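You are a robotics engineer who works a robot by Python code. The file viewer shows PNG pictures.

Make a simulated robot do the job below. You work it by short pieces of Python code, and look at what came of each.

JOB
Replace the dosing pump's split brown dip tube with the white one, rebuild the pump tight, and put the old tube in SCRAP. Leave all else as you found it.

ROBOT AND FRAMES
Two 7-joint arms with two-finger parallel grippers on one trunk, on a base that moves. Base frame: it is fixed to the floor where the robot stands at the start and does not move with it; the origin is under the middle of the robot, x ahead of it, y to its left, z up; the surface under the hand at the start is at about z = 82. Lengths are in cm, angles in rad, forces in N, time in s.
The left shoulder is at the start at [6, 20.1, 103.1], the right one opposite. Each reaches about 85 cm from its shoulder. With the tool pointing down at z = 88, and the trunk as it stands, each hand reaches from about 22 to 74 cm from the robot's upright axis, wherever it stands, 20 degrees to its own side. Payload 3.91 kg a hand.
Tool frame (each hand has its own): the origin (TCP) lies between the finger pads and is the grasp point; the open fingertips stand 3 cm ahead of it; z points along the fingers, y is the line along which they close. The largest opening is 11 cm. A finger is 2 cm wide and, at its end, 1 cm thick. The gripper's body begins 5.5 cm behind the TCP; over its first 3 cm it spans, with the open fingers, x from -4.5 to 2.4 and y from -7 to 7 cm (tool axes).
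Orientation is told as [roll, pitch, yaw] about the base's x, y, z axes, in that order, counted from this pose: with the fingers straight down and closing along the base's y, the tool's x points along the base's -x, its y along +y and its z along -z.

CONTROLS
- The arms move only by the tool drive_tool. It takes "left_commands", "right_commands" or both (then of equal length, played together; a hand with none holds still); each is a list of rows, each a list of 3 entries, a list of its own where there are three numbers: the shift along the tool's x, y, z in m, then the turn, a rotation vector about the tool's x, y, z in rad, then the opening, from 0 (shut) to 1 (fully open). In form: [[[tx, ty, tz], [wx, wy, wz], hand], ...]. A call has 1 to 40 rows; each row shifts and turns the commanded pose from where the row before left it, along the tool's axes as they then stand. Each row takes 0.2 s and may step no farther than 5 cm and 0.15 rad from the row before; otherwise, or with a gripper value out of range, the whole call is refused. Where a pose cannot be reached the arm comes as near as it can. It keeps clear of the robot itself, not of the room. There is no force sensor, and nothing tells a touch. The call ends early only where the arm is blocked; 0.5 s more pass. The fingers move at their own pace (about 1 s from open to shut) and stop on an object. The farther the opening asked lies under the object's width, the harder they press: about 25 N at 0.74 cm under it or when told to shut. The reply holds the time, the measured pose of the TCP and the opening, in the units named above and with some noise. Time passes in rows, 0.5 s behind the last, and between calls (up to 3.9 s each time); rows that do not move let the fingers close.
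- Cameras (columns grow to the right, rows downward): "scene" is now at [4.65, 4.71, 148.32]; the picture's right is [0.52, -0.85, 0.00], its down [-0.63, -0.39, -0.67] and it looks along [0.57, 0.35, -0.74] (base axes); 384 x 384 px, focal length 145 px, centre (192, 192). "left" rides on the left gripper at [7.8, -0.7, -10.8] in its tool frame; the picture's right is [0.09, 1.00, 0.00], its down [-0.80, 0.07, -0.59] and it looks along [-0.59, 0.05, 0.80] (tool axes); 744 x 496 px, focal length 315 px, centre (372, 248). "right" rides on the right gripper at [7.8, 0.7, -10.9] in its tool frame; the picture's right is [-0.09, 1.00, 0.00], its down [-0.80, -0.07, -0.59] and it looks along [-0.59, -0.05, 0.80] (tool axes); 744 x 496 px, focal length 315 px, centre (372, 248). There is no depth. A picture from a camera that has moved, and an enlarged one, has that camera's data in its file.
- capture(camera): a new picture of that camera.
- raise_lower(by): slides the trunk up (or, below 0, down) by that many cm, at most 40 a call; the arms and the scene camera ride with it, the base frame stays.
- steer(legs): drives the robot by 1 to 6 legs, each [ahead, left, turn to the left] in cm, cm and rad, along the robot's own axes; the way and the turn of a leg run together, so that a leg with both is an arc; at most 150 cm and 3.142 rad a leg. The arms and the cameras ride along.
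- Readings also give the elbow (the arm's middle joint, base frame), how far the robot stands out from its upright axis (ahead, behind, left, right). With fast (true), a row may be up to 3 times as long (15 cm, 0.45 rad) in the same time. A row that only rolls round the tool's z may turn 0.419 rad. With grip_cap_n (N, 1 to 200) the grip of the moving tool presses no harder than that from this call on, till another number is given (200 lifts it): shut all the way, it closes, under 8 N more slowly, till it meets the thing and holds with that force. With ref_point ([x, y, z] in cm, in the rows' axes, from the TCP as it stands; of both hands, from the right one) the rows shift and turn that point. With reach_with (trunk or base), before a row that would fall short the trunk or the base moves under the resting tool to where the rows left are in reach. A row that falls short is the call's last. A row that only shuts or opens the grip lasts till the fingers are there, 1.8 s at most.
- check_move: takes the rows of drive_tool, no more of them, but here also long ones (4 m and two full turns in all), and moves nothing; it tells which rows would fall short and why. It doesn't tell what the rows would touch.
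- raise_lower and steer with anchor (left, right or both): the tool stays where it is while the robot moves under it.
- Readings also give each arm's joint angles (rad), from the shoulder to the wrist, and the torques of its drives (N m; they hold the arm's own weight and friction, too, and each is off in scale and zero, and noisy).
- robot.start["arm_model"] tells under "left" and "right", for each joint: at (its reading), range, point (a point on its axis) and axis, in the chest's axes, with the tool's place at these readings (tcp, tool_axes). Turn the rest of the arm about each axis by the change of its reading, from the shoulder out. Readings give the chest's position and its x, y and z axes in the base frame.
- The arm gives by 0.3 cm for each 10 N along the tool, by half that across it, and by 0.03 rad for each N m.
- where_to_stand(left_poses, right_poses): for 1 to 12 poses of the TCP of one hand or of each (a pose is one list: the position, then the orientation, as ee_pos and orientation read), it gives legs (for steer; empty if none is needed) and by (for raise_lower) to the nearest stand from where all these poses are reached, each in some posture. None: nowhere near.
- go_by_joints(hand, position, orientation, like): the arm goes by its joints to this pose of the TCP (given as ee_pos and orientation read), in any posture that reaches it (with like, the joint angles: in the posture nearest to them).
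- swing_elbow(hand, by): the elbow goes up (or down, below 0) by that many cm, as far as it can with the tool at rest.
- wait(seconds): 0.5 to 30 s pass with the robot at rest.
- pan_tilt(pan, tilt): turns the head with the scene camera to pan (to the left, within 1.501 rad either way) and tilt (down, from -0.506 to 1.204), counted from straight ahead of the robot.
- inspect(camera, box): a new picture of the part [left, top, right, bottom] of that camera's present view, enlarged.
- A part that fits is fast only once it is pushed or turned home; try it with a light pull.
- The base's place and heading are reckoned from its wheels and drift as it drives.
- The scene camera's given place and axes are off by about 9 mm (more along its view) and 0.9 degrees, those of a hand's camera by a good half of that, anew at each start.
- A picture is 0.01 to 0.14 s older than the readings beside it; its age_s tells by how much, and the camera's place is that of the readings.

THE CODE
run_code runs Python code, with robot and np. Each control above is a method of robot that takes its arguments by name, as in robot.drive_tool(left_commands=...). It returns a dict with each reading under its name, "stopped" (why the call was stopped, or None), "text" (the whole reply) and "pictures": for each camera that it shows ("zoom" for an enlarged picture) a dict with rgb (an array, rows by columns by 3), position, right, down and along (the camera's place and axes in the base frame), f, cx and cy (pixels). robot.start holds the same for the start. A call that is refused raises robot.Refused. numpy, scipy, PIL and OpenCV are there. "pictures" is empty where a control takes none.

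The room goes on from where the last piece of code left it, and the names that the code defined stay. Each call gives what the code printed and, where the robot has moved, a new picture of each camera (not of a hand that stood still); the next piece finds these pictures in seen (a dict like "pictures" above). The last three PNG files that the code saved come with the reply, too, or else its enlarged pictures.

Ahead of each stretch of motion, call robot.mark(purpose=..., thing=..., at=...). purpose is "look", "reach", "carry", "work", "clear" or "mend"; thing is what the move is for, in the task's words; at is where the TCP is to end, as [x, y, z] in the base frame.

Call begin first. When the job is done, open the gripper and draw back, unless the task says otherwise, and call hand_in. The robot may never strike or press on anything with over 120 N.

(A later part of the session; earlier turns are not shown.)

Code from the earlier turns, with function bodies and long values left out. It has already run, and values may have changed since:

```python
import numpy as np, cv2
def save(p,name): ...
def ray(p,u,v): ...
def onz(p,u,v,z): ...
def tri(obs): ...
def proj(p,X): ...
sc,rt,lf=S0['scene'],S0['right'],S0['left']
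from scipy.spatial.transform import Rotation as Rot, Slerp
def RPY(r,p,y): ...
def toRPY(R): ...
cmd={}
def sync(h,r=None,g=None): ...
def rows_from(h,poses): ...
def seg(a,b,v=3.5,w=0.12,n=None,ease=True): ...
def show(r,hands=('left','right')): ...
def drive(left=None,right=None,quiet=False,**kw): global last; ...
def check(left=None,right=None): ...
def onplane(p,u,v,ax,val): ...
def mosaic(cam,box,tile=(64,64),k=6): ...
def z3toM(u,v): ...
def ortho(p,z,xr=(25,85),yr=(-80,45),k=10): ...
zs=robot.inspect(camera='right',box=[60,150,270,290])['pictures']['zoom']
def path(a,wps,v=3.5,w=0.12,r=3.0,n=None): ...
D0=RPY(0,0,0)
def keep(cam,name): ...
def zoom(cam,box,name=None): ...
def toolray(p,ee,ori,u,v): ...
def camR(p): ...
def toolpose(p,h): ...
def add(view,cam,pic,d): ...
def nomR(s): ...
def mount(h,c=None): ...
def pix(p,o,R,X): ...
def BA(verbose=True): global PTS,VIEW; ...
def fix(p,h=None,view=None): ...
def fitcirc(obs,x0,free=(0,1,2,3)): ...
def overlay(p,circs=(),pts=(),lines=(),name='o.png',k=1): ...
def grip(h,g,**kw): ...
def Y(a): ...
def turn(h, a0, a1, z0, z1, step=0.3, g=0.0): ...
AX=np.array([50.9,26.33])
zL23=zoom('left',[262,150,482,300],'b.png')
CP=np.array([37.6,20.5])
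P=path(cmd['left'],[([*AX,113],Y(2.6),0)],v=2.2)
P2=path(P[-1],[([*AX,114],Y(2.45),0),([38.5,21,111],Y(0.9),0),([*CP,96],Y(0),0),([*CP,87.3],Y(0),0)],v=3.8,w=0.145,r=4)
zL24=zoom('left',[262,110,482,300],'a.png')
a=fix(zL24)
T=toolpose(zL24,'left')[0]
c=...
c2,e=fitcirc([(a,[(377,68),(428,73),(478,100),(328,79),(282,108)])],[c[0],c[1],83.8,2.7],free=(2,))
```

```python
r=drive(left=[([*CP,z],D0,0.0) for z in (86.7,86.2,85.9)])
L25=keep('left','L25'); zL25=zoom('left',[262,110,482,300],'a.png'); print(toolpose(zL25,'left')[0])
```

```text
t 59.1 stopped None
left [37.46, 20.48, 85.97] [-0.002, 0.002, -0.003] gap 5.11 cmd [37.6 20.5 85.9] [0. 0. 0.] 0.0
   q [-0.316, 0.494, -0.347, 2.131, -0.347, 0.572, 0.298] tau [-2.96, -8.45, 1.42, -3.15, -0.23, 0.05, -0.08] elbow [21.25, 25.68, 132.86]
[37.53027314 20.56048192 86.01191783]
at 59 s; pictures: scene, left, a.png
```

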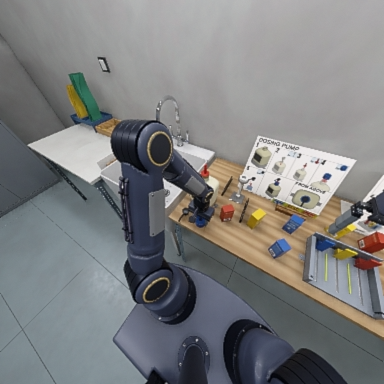

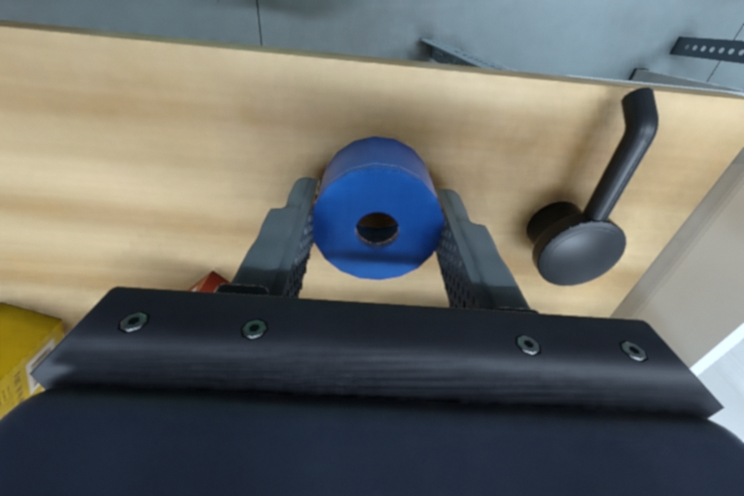

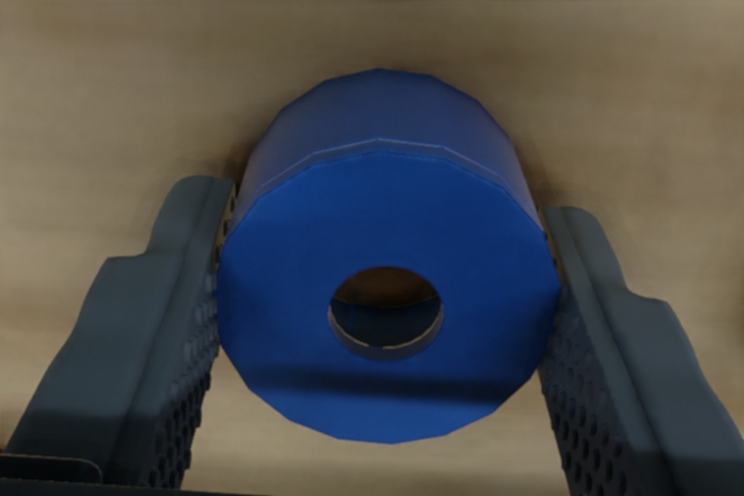

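```python
r=drive(left=[([*CP,85.7],D0,0.0)]); print(toolpose(keep('left','L26'),'left')[0])
robot.mark(purpose='clear',thing='blue collar',at=[*CP,92])
r=drive(left=[([*CP,85.75],D0,0.66),([*CP,86.8],D0,0.66),([*CP,89],D0,0.66),([*CP,92],D0,0.66)],quiet=True)
L27=keep('left','L27'); zL27=zoom('left',[262,60,482,260],'a.png')
AX=np.array([51.0,26.3])
robot.mark(purpose='reach',thing='red piston',at=[*AX,106.4])
r=drive(left=path(cmd['left'],[([38.5,21,113],D0,0.5),([*AX,113.5],D0,0.36),([*AX,111.5],D0,0.33)],v=3.8,r=5))
L28=keep('left','L28'); zL28=zoom('left',[292,110,452,260],'b.png'); print(toolpose(zL28,'left')[0])
zs1=zoom('scene',[188,152,224,188],'c.png')
```

```text
t 59.3 stopped None
left [37.47, 20.48, 85.96] [-0.002, 0.002, -0.003] gap 5.11 cmd [37.6 20.5 85.7] [0. 0. 0.] 0.0
   q [-0.318, 0.494, -0.347, 2.131, -0.347, 0.572, 0.3] tau [-3.83, -6.8, 1.32, -2.21, 0.01, -0.31, -0.04] elbow [21.23, 25.7, 132.61]
[37.53611817 20.55776252 86.01658141]
t 64.2 stopped None
left [50.99, 26.13, 111.44] [0.004, 0.002, 0.0] gap 3.61 cmd [ 51.   26.3 111.5] [0. 0. 0.] 0.33
   q [-0.33, 0.443, -0.368, 1.194, -0.199, 1.531, 0.003] tau [-4.75, -10.19, 1.53, -5.84, -0.18, -0.1, 0.01] elbow [19.73, 26.52, 133.36]
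[ 51.082994    26.13679863 111.58866722]
at 64 s; pictures: scene, left, a.png, b.png, c.png
```

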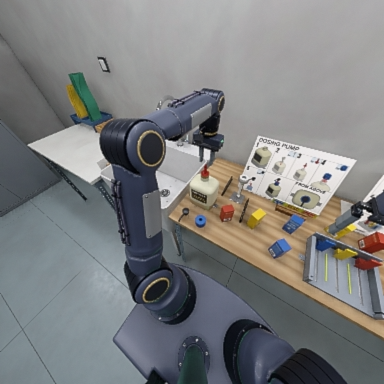

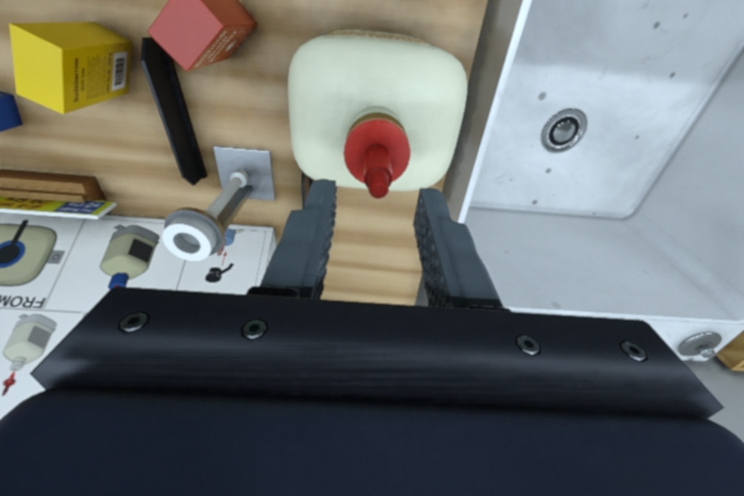

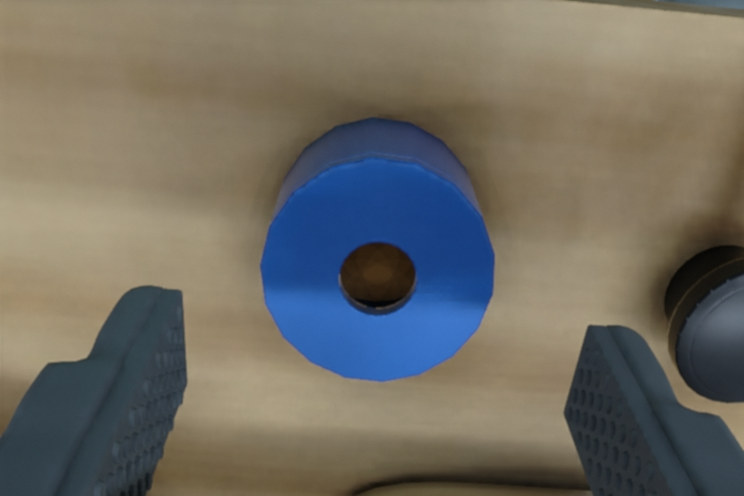

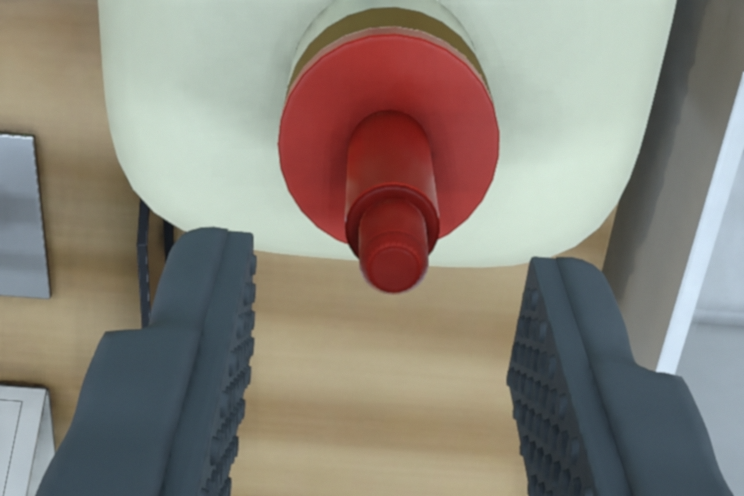

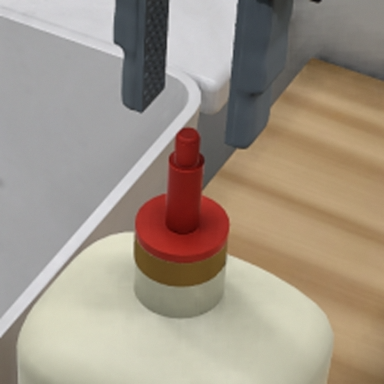

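```python
a=fix(zL28)
c,e=fitcirc([(a,[(279,145),(290,95),(330,52),(385,34),(440,48),(484,88),(499,140),(488,190),(455,228),(325,232),(292,195)])],[50.9,26.25,102.7,2.07],free=(0,1,2));print('flange top r2.07',c,e)
c,e=fitcirc([(a,[(279,145),(290,95),(330,52),(385,34),(440,48),(484,88),(499,140),(488,190),(455,228),(325,232),(292,195)])],[50.9,26.25,102.7,2.07],free=(0,1,3));print('flange top z102.7',c,e)
print('red/brown',fitcirc([(a,[(385,26),(335,40),(440,38)])],c,free=(2,)))
print('brown/neck',fitcirc([(a,[(385,7),(335,22),(440,20)])],c,free=(2,)))
print('stem base',fitcirc([(a,[(388,111),(355,128),(420,126)])],[c[0],c[1],102.7,.74],free=(0,1)))
print('shoulder',fitcirc([(a,[(345,222),(391,185),(440,222)])],[c[0],c[1],106.4,.74],free=(0,1,3)))
print('top',onz(a,394,268,107.7))
# scene: heights along the near side
s_=zs1
o=onplane(s_,183,215,0,50.9);print(o)
dirn=np.array(s_['position'])[:2]-o[:2];dirn/=np.linalg.norm(dirn)
def zat(u,v,off):
    oo,d=ray(s_,u,v);t=((o[:2]+dirn*off-oo[:2])@dirn)/(d[:2]@dirn);return (oo+d*t)[2].round(2)
print('axis',zat(183,223,0),'flange top near',zat(181,255,2.07),'red/brown',zat(180,263,2.07),'brown/neck',zat(179,286,2.07),'neck base',zat(178,317,2.07),'top',zat(188,134,0),'shoulder',zat(186,168,0.74))
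```

```text
flange top r2.07 [ 50.99  26.26 102.58   2.07] 0.02
flange top z102.7 [ 50.94  26.26 102.7    2.06] 0.02
red/brown (array([ 50.94,  26.26, 102.12,   2.06]), np.float64(0.0))
brown/neck (array([ 50.94,  26.26, 100.72,   2.06]), np.float64(0.01))
stem base (array([ 50.96,  26.24, 102.7 ,   0.74]), np.float64(0.01))
shoulder (array([ 50.92,  26.26, 106.4 ,   0.76]), np.float64(0.0))
top [ 50.91923247  26.25719513 107.7       ]
[ 50.9         26.01319993 105.97906185]
axis 105.54 flange top near 105.56 red/brown 105.12 brown/neck 103.83 neck base 102.03 top 110.17 shoulder 109.04
at 64 s; pictures: none, as the robot has not moved
```

```python
AX=np.array([50.98,26.33])
r=drive(left=path(cmd['left'],[([*AX,106.0],D0,0.3)],v=2.2)+[([*AX,106.0],D0,0.0)])
L29=keep('left','L29'); zL29=zoom('left',[292,130,452,290],'a.png'); print(toolpose(zL29,'left')[0])
robot.mark(purpose='work',thing='red piston',at=[*AX,110])
r=drive(left=[([*AX,106.0+d],D0,0.0) for d in (0.2,0.5,1.0,1.7,2.6,3.4,4.0)])
L30=keep('left','L30'); zL30=zoom('left',[292,130,452,290],'b.png'); print(toolpose(zL30,'left')[0])
zs1=zoom('scene',[188,152,224,188],'c.png')
```

```text
t 65.9 stopped None
left [50.94, 26.25, 106.13] [-0.005, -0.001, 0.001] gap 1.41 cmd [ 50.98  26.33 106.  ] [0. 0. 0.] 0.0
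   q [-0.297, 0.454, -0.367, 1.342, -0.192, 1.363, 0.003] tau [-4.68, -10.03, 1.53, -6.21, -0.04, -0.1, 0.02] elbow [20.25, 26.53, 132.98]
[ 50.95707368  26.21531956 106.07989097]
t 67.7 stopped None
left [50.77, 26.24, 110.09] [-0.005, -0.001, 0.001] gap 1.4 cmd [ 50.98  26.33 110.  ] [0. 0. 0.] 0.0
   q [-0.316, 0.436, -0.361, 1.243, -0.197, 1.484, 0.003] tau [-4.11, -10.16, 1.55, -6.24, -0.07, 0.03, -0.09] elbow [19.55, 26.57, 133.0]
[ 50.91102705  26.25256005 110.3331838 ]
at 68 s; pictures: scene, left, a.png, b.png, c.png
```

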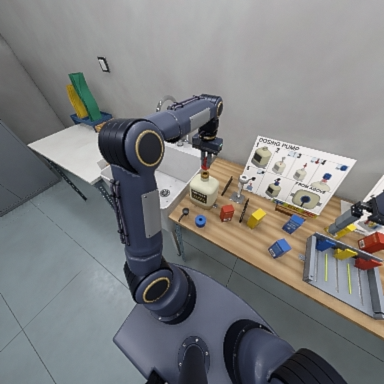

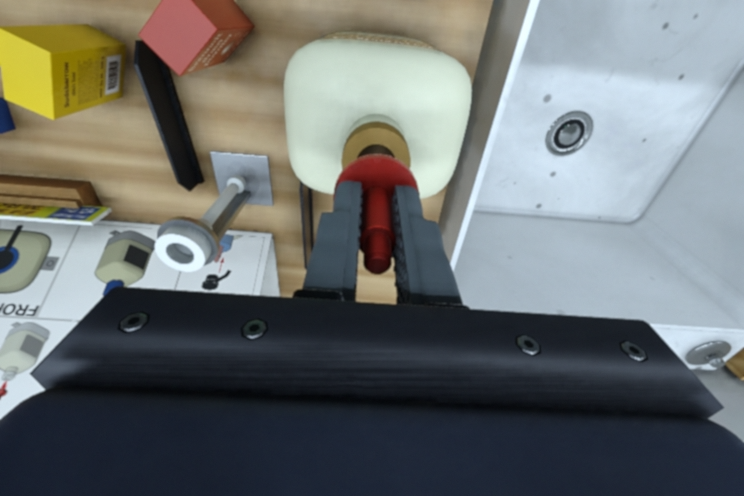

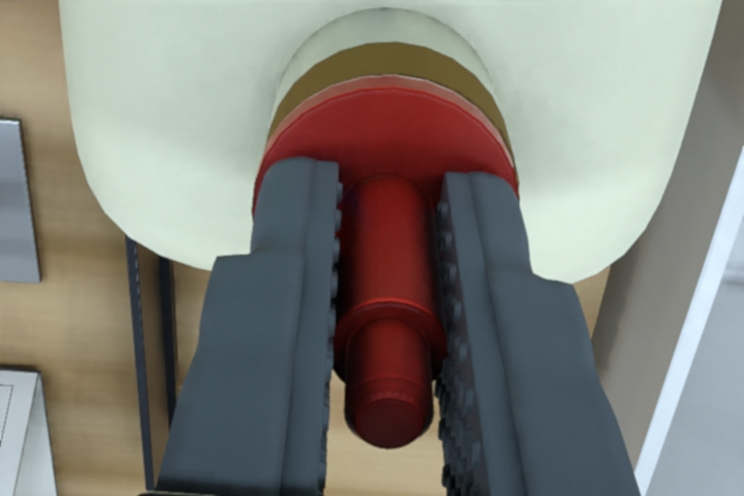

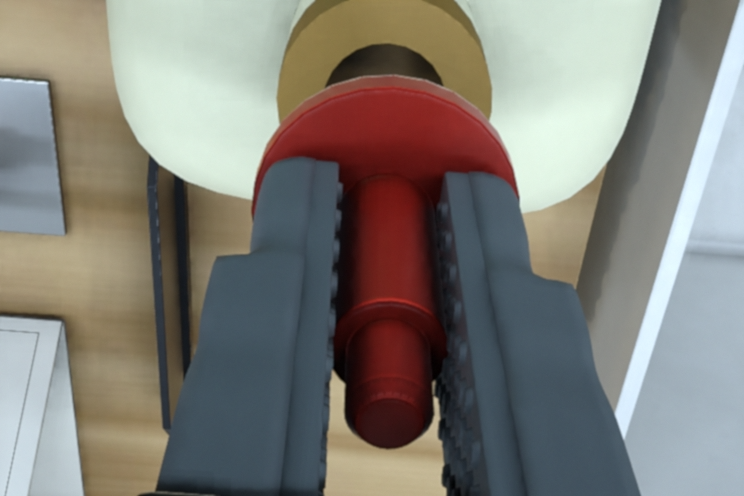

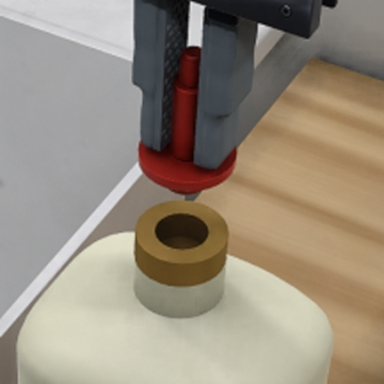

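```python
a=fix(zs,'right',view='R1');b=fix(rt,'right',view='R0')
print('near rim right',tri([(a,108,102),(b,0,163)]) )
for z in (85,85.3):
    print(z,[onz(a,u,v,z).round(1) for u,v in [(106,102),(352,140),(228,468)]],[onz(b,u,v,z).round(1) for u,v in [(42,168),(82,268),(72,276),(12,268)]])
print('base',[onz(a,u,v,82).round(1) for u,v in [(160,67),(385,108)]])
RG=RPY(0,np.pi/4,-np.pi/2)
PR=path(cmd['right'],[([48,10,114],RPY(0,0.62,-1.3),0.7),([50.95,21,110],RG,0.62)],v=3.8,w=0.14,r=6)
PL=path(cmd['left'],[([49,29,113],D0,0),([40,42,114],D0,0)],v=3.5,r=4)
print(len(PR),len(PL))
c=check(left=PL,right=PR+seg(PR[-1],([50.95,24.9,103.8],RG,0.6))+seg(([50.95,24.9,103.8],RG,0.6),([50.95,24.9,120],RG,0.6)))
print({k:v for k,v in c.items() if k not in('text','pictures')})
```

```text
near rim right (array([ 51.06, -84.81,  63.74]), [0.73, 0.73])
85 [array([ 44.1, -64.3,  85. ]), array([ 46.7, -54.8,  85. ]), array([ 64.6, -70.9,  85. ])] [array([ 45.7, -51.5,  85. ]), array([ 65.5, -58.3,  85. ]), array([ 67.3, -61.6,  85. ]), array([ 64.3, -71.9,  85. ])]
85.3 [array([ 44. , -64. ,  85.3]), array([ 46.6, -54.5,  85.3]), array([ 64.3, -70.5,  85.3])] [array([ 45.6, -51.1,  85.3]), array([ 65.3, -57.9,  85.3]), array([ 67.1, -61.2,  85.3]), array([ 64.1, -71.4,  85.3])]
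base [array([ 43.8, -63.8,  82. ]), array([ 46.6, -54.8,  82. ])]
17 8
every row is in reach
{'stopped': None, 'every row is in reach': ''}
at 68 s; pictures: scene
```

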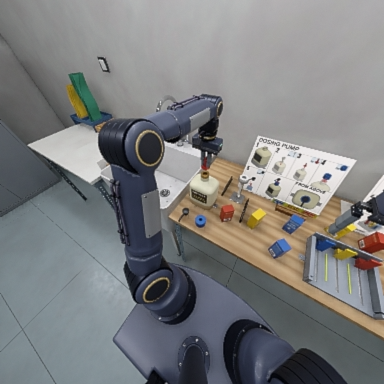

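```python
robot.mark(purpose='reach',thing='brown dip tube',at=[50.95,24.9,103.8])
r=drive(left=PL,right=PR)
R2=keep('right','R2'); zR2=zoom('right',[282,120,462,290],'a.png'); print(toolpose(zR2,'right')[0])
overlay(fix(zR2),[(50.94,26.26,102.15,2.06),(50.94,26.26,100.8,2.06)],name='b.png')
zs1=zoom('scene',[130,130,230,200],'c.png')
```

```text
t 72.5 stopped None
left [40.1, 42.02, 113.91] [0.0, 0.005, 0.002] gap 1.4 cmd [ 40.  42. 114.] [0. 0. 0.] 0.0
   q [-0.12, 0.134, -0.463, 1.335, -0.272, 1.567, -0.351] tau [-3.26, -6.91, 2.14, -5.96, -0.18, 0.07, 0.0] elbow [10.56, 30.98, 134.72]
right [50.58, 20.84, 110.27] [0.001, 0.785, -1.568] gap 6.81 cmd [ 50.95  21.   110.  ] [ 0.     0.785 -1.571] 0.62
   q [-0.864, 0.902, -0.489, 1.066, 0.841, 1.114, 1.815] tau [-3.57, -16.69, 0.2, -4.21, 0.6, -0.28, -0.03] elbow [23.31, -8.07, 129.4]
[ 50.6194308   20.69364053 110.04183408]
at 72 s; pictures: scene, right, left, a.png, b.png, c.png
```

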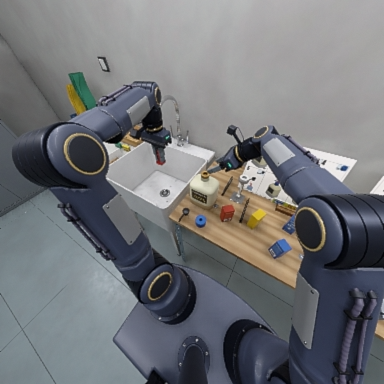

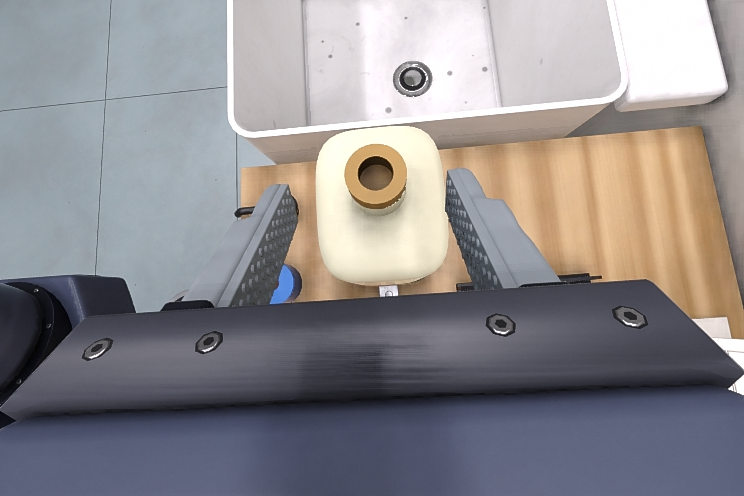

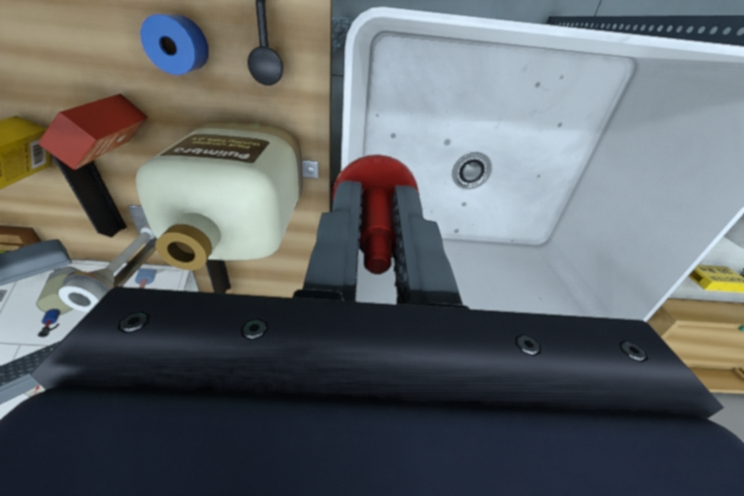

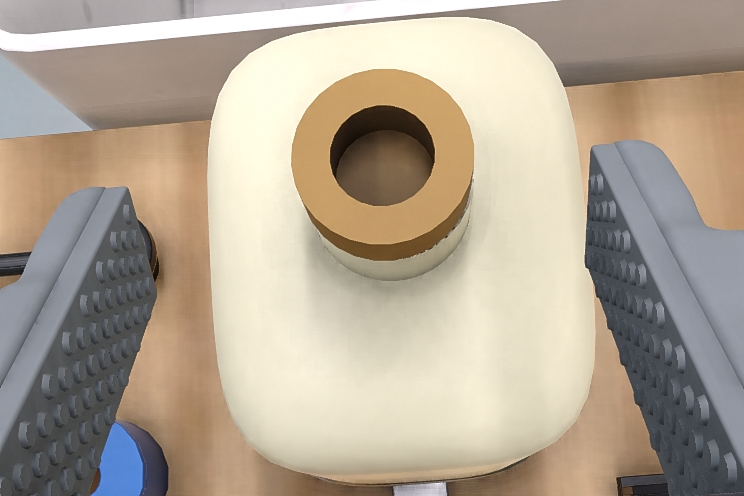

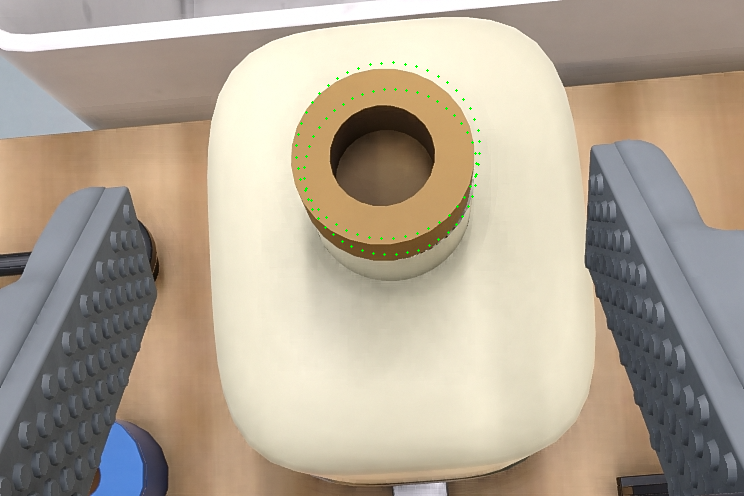

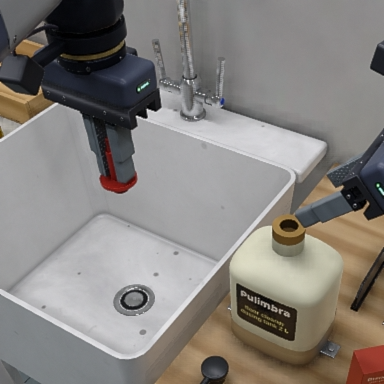

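```python
L31=keep('left','L31'); zL31=zoom('left',[130,195,250,275],'a.png')
overlay(fix(zL31),[(50.94,26.26,102.15,2.06),(50.94,26.26,100.8,2.06)],name='a.png')
a=fix(zR2)
print(fitcirc([(a,[(291,157),(318,95),(383,68),(448,93),(474,155),(448,218),(383,244),(318,220)])],[50.9,26.2,102.15,2.06],free=(0,1,2)))
GB=np.array([51.15,24.97,103.55])
r=drive(right=path(cmd['right'],[([51.15,24.5,106],RG,0.58),(GB,RG,0.55)],v=2.2))
R3=keep('right','R3'); zR3=zoom('right',[282,140,462,290],'b.png'); print(toolpose(zR3,'right')[0])
zs1=zoom('scene',[188,152,224,188],'c.png')
```

```text
(array([ 50.82,  26.12, 102.16,   2.06]), np.float64(0.02))
t 73.9 stopped None
right [50.87, 24.72, 103.38] [-0.002, 0.783, -1.568] gap 6.12 cmd [ 51.15  24.97 103.55] [ 0.     0.785 -1.571] 0.55
   q [-0.864, 1.037, -0.459, 1.065, 0.911, 0.997, 1.752] tau [-3.68, -18.1, 0.29, -4.21, 0.62, -0.21, 0.0] elbow [24.77, -5.42, 126.78]
[ 50.83009962  24.70951987 103.23849897]
at 74 s; pictures: scene, right, a.png, b.png, c.png
```

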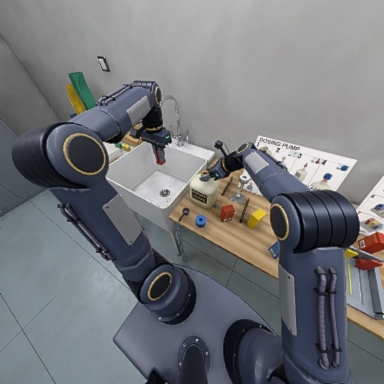

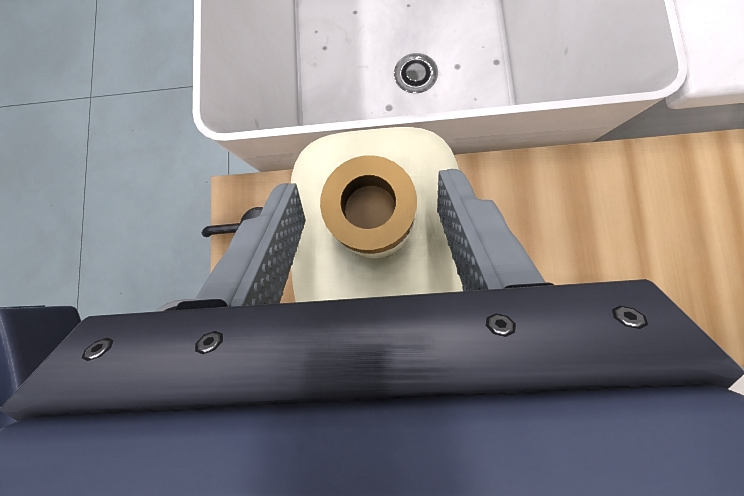

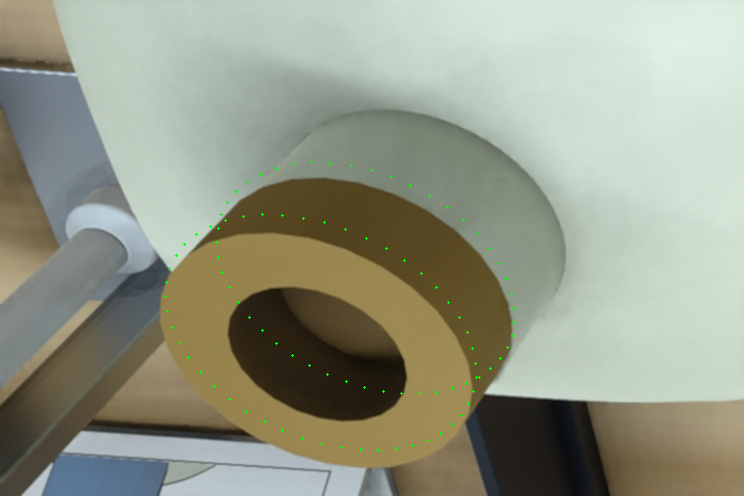

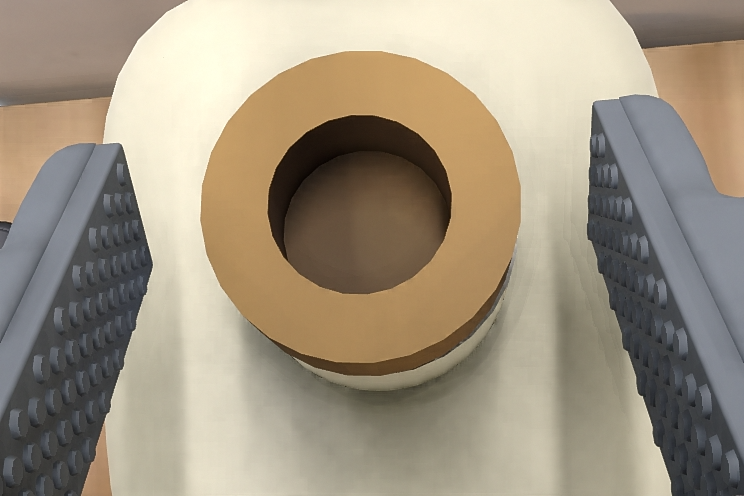

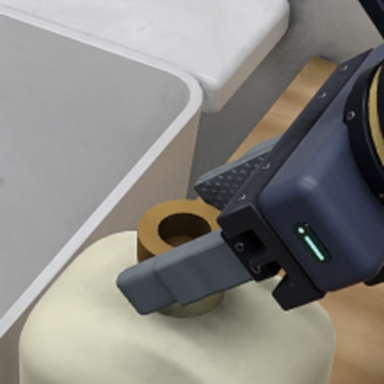

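```python
a=fix(zR3)
c,e=fitcirc([(a,[(201,205),(248,95),(360,50),(472,92),(521,205),(474,316),(360,363),(248,320)])],[50.9,26.2,102.15,2.06],free=(0,1,2));T=toolpose(zR3,'right')[0];print(c,e,c[:3]-T)
GB=np.array([51.12,24.97,103.85])
r=drive(right=[(GB,RG,0.45),(GB,RG,0.0)])
R4=keep('right','R4'); zR4=zoom('right',[282,140,462,290],'a.png'); print(toolpose(zR4,'right')[0])
robot.mark(purpose='work',thing='brown dip tube',at=list(GB+[0,0,17.5]))
r=drive(right=[(GB+[0,0,d],RG,0.0) for d in (0.25,0.6,1.1,1.8,2.7,3.6)])
R5=keep('right','R5'); zR5=zoom('right',[282,140,462,290],'b.png'); print(toolpose(zR5,'right')[0])
zL32=zoom('left',[90,195,250,300],'c.png')
```

```text
[ 50.82  26.24 102.16   2.06] 0.02 [-0.01009962  1.53048013 -1.07849897]
t 75.0 stopped None
right [50.76, 24.77, 103.86] [-0.002, 0.787, -1.571] gap 3.82 cmd [ 51.12  24.97 103.85] [ 0.     0.785 -1.571] 0.0
   q [-0.864, 1.031, -0.457, 1.063, 0.911, 1.0, 1.758] tau [-4.37, -18.12, 0.38, -4.0, 0.64, -0.12, -0.03] elbow [24.92, -5.53, 126.88]
[ 50.80770591  24.61947482 103.78872902]
t 76.5 stopped None
right [50.75, 24.87, 107.58] [-0.002, 0.787, -1.569] gap 3.82 cmd [ 51.12  24.97 107.45] [ 0.     0.785 -1.571] 0.0
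   q [-0.878, 1.009, -0.476, 0.988, 0.874, 1.072, 1.84] tau [-3.75, -18.21, 0.06, -4.5, 0.65, -0.3, 0.01] elbow [24.18, -5.57, 127.48]
[ 50.80610083  24.68013296 107.45838538]
at 77 s; pictures: scene, right, a.png, b.png, c.png
```

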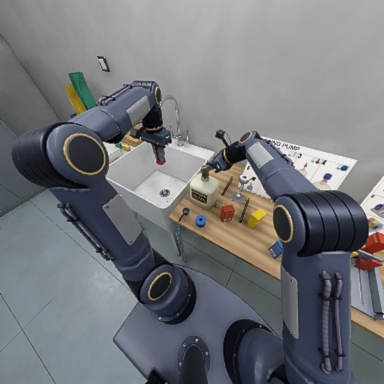

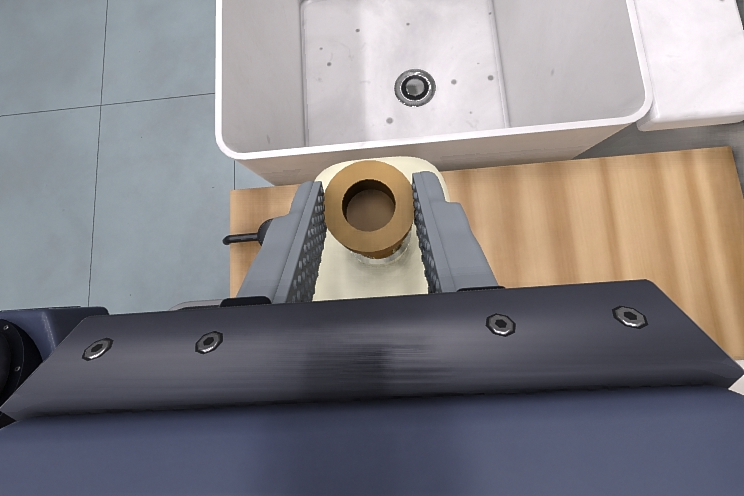

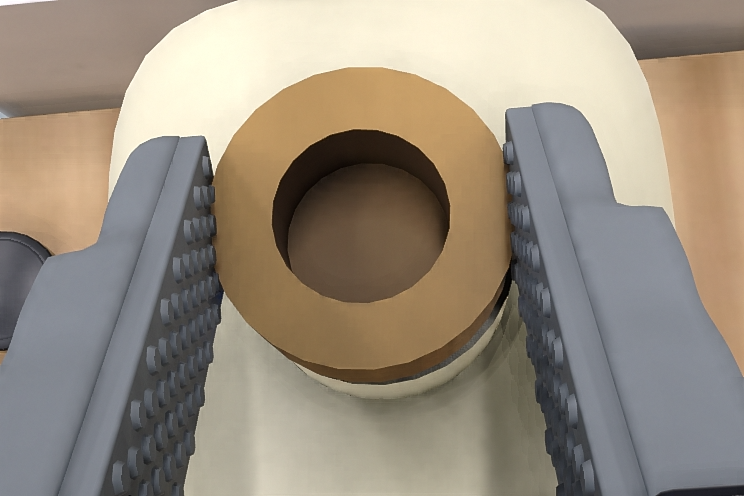

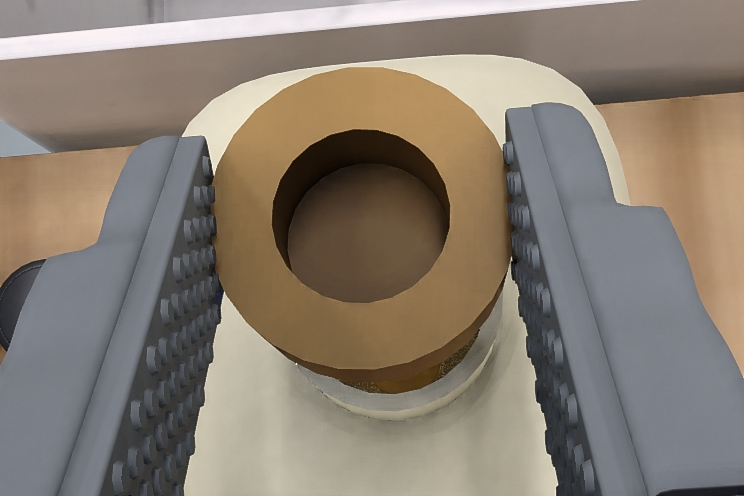

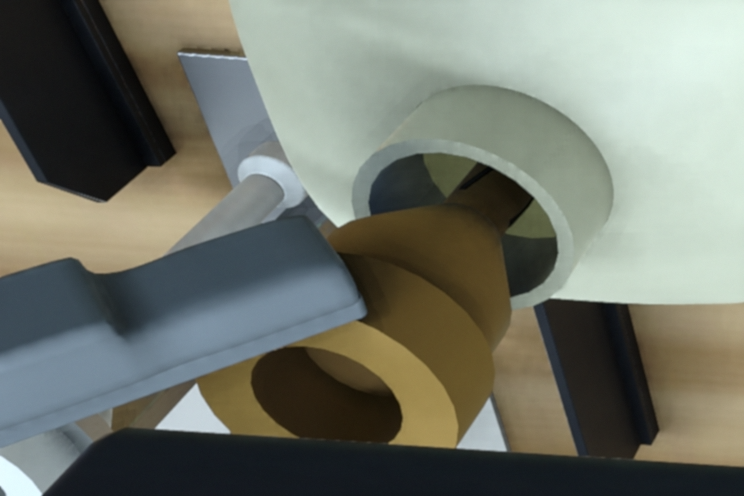

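```python
r=drive(right=seg(cmd['right'],(GB+[0,0,16],RG,0.0),v=3.2))
R6=keep('right','R6'); zR6=zoom('right',[282,140,462,290]); print(toolpose(zR6,'right')[0])
zL33=zoom('left',[90,195,250,300],'a.png')
zs1=zoom('scene',[176,120,246,190],'b.png')
```

```text
t 78.0 stopped None
right [50.89, 24.93, 120.04] [-0.002, 0.787, -1.571] gap 3.82 cmd [ 51.12  24.97 119.85] [ 0.     0.785 -1.571] 0.0
   q [-0.852, 1.025, -0.506, 0.546, 0.792, 1.382, 2.142] tau [-3.74, -18.26, 0.44, -4.19, 0.68, -0.59, -0.02] elbow [24.99, -5.76, 127.09]
[ 51.01659827  24.67792228 119.90694535]
at 78 s; pictures: scene, right, a.png, b.png
```

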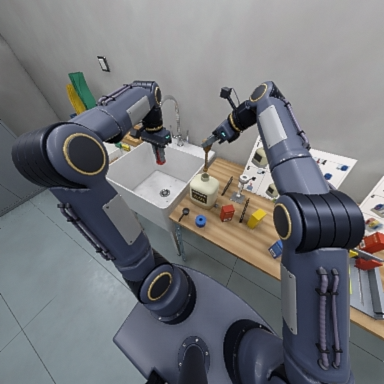

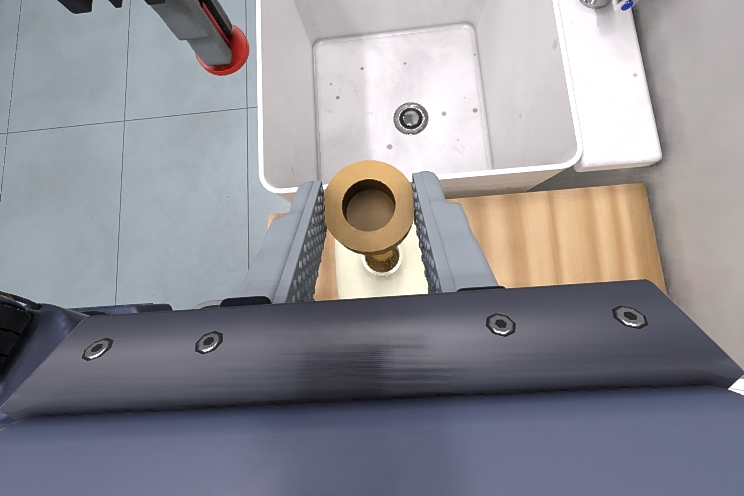

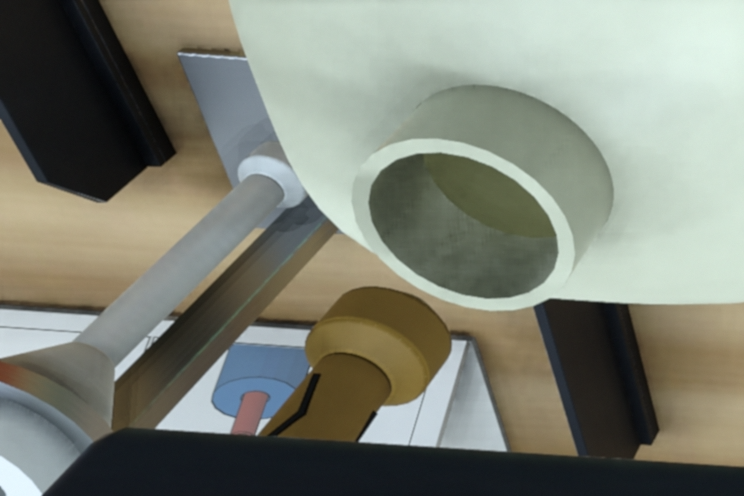

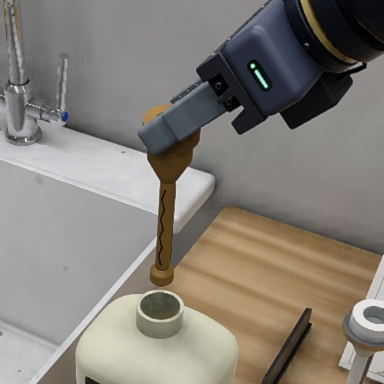

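```python
RT=RPY(0,-0.70,-0.3)
tube_dir=RG.T@np.array([0,0,-1.]); tube_top=RG.T@np.array([0,1.53,-1.62])
mid=RG@Rot.from_rotvec(Rot.from_matrix(RG.T@RT).as_rotvec()*0.6).as_matrix()
PR=path(cmd['right'],[([50,12,120.5],RG@Rot.from_rotvec(Rot.from_matrix(RG.T@RT).as_rotvec()*0.15).as_matrix(),0),([46,-28,116],mid,0),([46,-59.5,100],RT,0)],v=4.2,w=0.14,r=10)
for P_,R_,g in PR[::3]+[PR[-1]]: print(P_.round(1),'foot',(P_+R_@(tube_top+14.7*tube_dir)).round(1),'wrist',(P_-20.5*R_[:,2]).round(1))
PP=np.array([37.4,11.2])
PL=[tuple(cmd['left'])]*8+path(cmd['left'],[([38,13,108],D0,0),([*PP,89.5],D0,0)],v=3.6,r=8)
print(len(PR),len(PL))
c=check(left=PL,right=PR)
```

```text
[ 51.   23.2 119.9] foot [ 51.3  24.3 103.6] wrist [ 51.    9.1 134.8]
[ 50.3  15.8 120.3] foot [ 51.9  15.2 104. ] wrist [ 50.3   3.4 136.6]
[ 49.4   6.2 119.8] foot [ 52.8   3.6 104. ] wrist [ 48.9  -3.9 137.7]
[ 48.3  -5.  118.6] foot [ 53.9  -9.4 103.8] wrist [ 46.7 -12.3 137.7]
[ 47.1 -17.  117.2] foot [ 55.2 -22.8 104.2] wrist [ 43.8 -21.3 137. ]
[ 46.2 -28.8 114.8] foot [ 56.7 -35.4 104.1] wrist [ 40.8 -30.3 134.5]
[ 46.  -39.4 110.2] foot [ 58.6 -46.  102. ] wrist [ 38.2 -38.5 129.2]
[ 46.  -48.6 105.5] foot [ 60.1 -54.7  99.7] wrist [ 36.  -46.  123.3]
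[ 46.  -55.9 101.8] foot [ 61.  -61.2  98. ] wrist [ 34.2 -52.4 118.2]
[ 46.  -59.5 100. ] foot [ 61.4 -64.3  97.1] wrist [ 33.4 -55.6 115.7]
27 25
every row is in reach
at 78 s; pictures: scene
```

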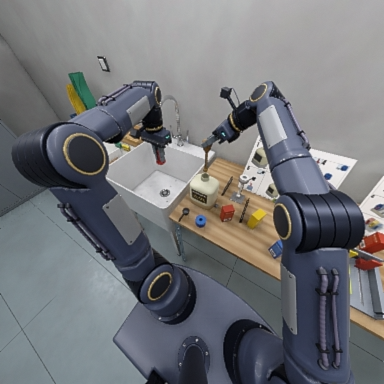

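```python
robot.mark(purpose='carry',thing='red piston and old brown tube',at=[*PP,87.2])
r=drive(left=PL,right=PR)
L34=keep('left','L34'); zL34=zoom('left',[292,130,452,290],'a.png'); print(toolpose(zL34,'left')[0])
R7=keep('right','R7')
zs1=zoom('scene',[196,200,236,240],'b.png')
zs2=zoom('scene',[180,170,250,240],'c.png')
```

```text
t 84.5 stopped None
left [37.37, 11.14, 89.62] [0.002, 0.005, 0.002] gap 1.4 cmd [37.4 11.2 89.5] [0. 0. 0.] 0.0
   q [-0.504, 0.503, -0.208, 2.073, -0.358, 0.721, 0.604] tau [-3.73, -8.28, 1.65, -4.0, -0.05, 0.04, -0.06] elbow [20.09, 22.86, 133.59]
right [45.67, -59.63, 99.81] [0.003, -0.699, -0.301] gap 3.82 cmd [ 46.  -59.5 100. ] [-0.  -0.7 -0.3] 0.0
   q [0.36, 0.332, -0.607, 1.559, 0.74, 0.557, -1.173] tau [-2.62, -12.86, 0.36, -4.0, 0.25, -0.36, 0.05] elbow [16.33, -34.46, 131.83]
[37.37229617 11.2608658  89.5967744 ]
at 85 s; pictures: scene, right, left, a.png, b.png, c.png
```

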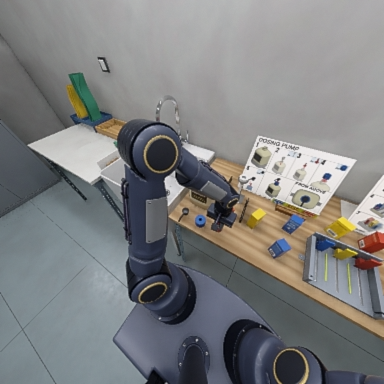

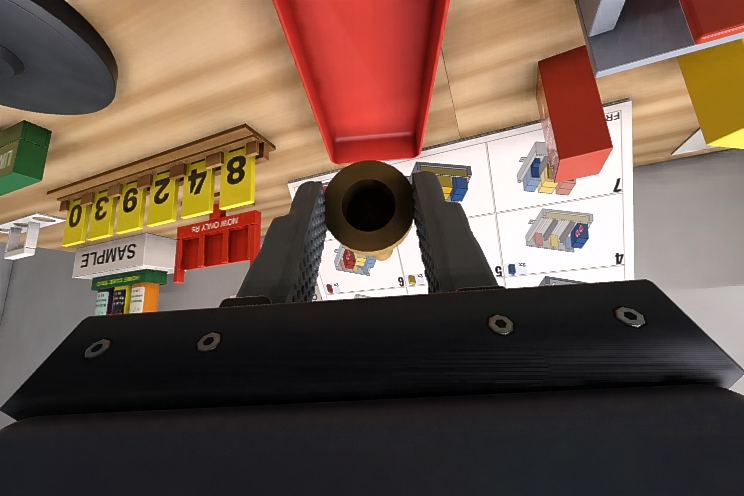

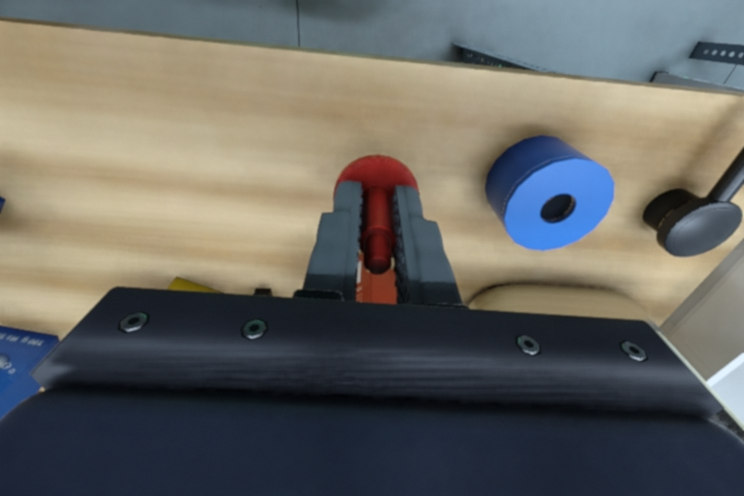

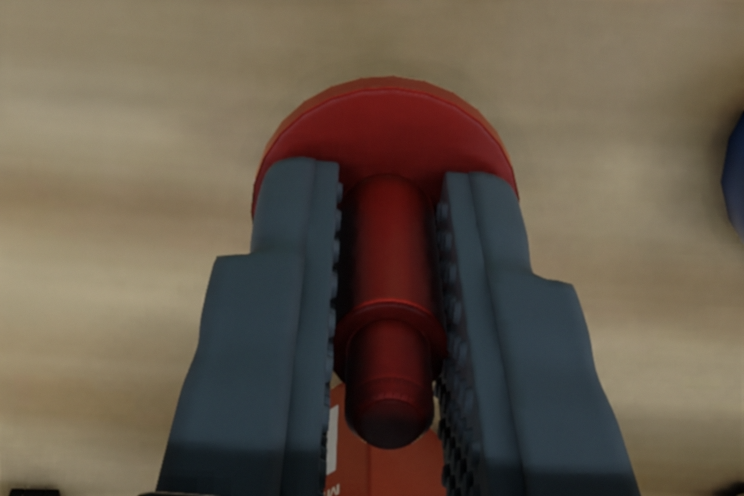

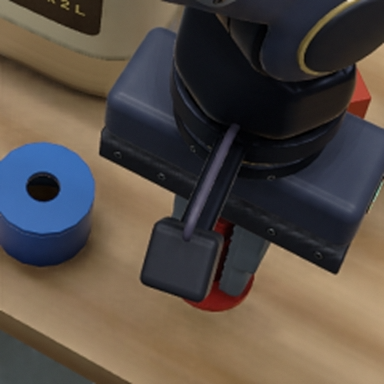

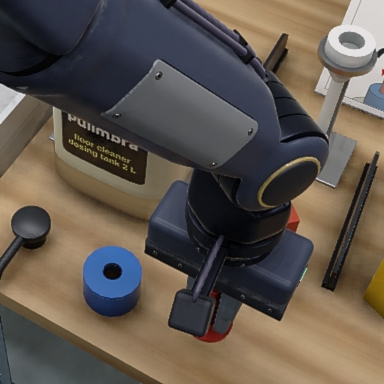

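```python
r=drive(left=[([*PP,z],D0,0.0) for z in (88.5,87.7,87.25,86.95)])
L35=keep('left','L35'); zL35=zoom('left',[292,130,452,290],'a.png'); print(toolpose(zL35,'left')[0])
```

```text
t 85.9 stopped None
left [37.46, 11.09, 87.13] [0.002, 0.005, 0.002] gap 1.4 cmd [37.4  11.2  86.95] [0. 0. 0.] 0.0
   q [-0.487, 0.569, -0.218, 2.086, -0.372, 0.637, 0.611] tau [-4.08, -9.76, 1.49, -3.16, -0.07, 0.02, -0.03] elbow [22.21, 21.75, 132.63]
[37.5549938  11.20542458 87.07116192]
at 86 s; pictures: scene, left, a.png
```

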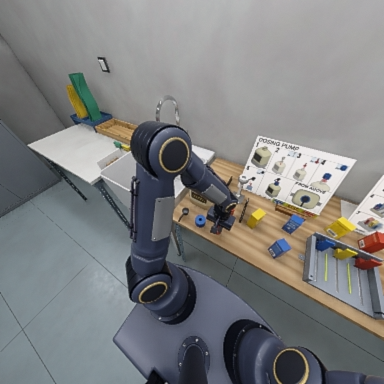

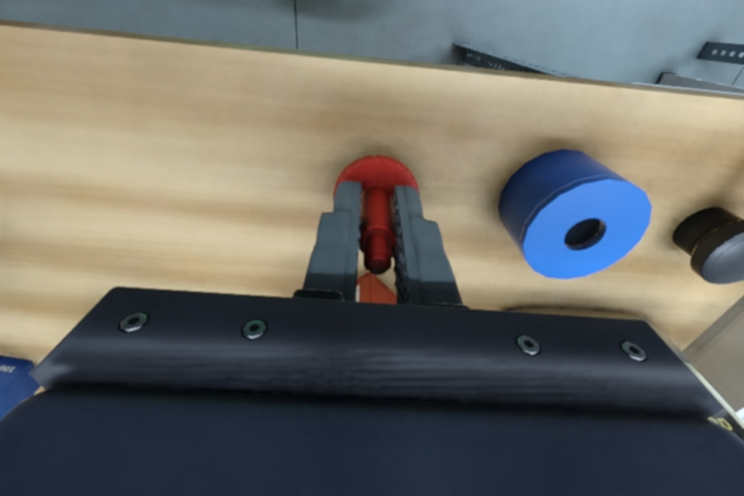

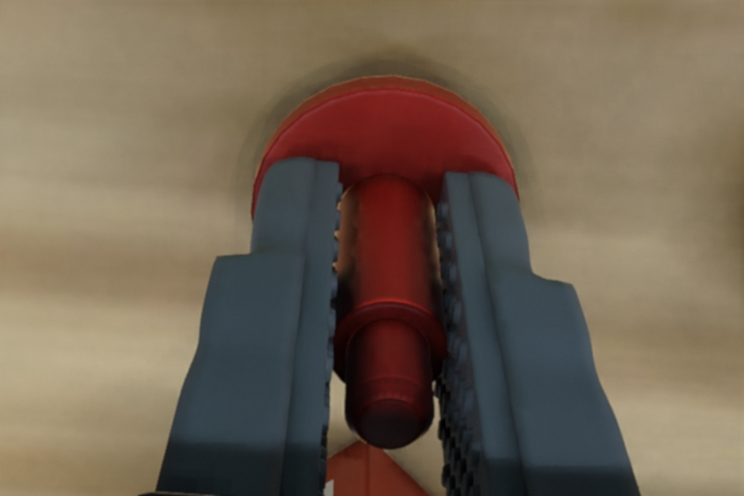

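```python
r=drive(left=[([*PP,z],D0,0.0) for z in (86.78,86.65)])
L35=keep('left','L35'); zL35=zoom('left',[292,130,452,290],'a.png'); print(toolpose(zL35,'left')[0])
```

```text
t 86.4 stopped None
left [37.42, 11.13, 86.86] [0.002, 0.003, 0.0] gap 1.4 cmd [37.4  11.2  86.65] [0. 0. 0.] 0.0
   q [-0.485, 0.574, -0.218, 2.086, -0.374, 0.632, 0.611] tau [-2.8, -7.79, 1.41, -3.15, -0.1, -0.28, -0.07] elbow [22.31, 21.92, 132.35]
[37.60927848 11.24584191 86.91081587]
at 86 s; pictures: scene, a.png
```

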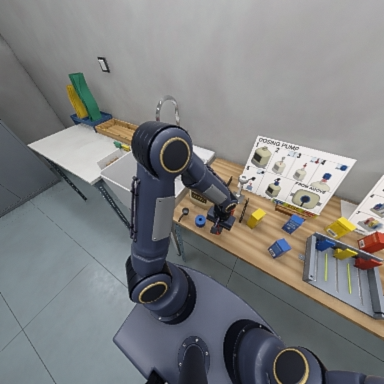

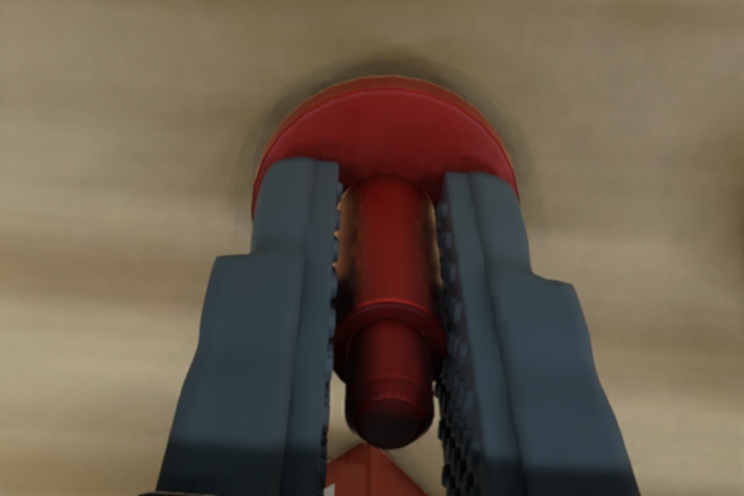

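```python
robot.mark(purpose='clear',thing='red piston',at=[*PP,94])
r=drive(left=[([*PP,86.75],D0,0.13),([*PP,86.8],D0,0.18),([*PP,86.8],D0,0.24),([*PP,86.8],D0,0.3)])
L36=keep('left','L36'); zL36=zoom('left',[292,130,452,290],'a.png'); print(toolpose(zL36,'left')[0])
```

```text
t 88.1 stopped None
left [37.39, 11.11, 86.81] [0.0, 0.003, 0.0] gap 3.3 cmd [37.4 11.2 86.8] [0. 0. 0.] 0.3
   q [-0.485, 0.574, -0.218, 2.087, -0.374, 0.628, 0.611] tau [-3.5, -9.0, 1.35, -3.04, -0.17, -0.17, 0.01] elbow [22.31, 21.92, 132.35]
[37.40111308 11.12248897 86.85572431]
at 88 s; pictures: scene, left, a.png
```

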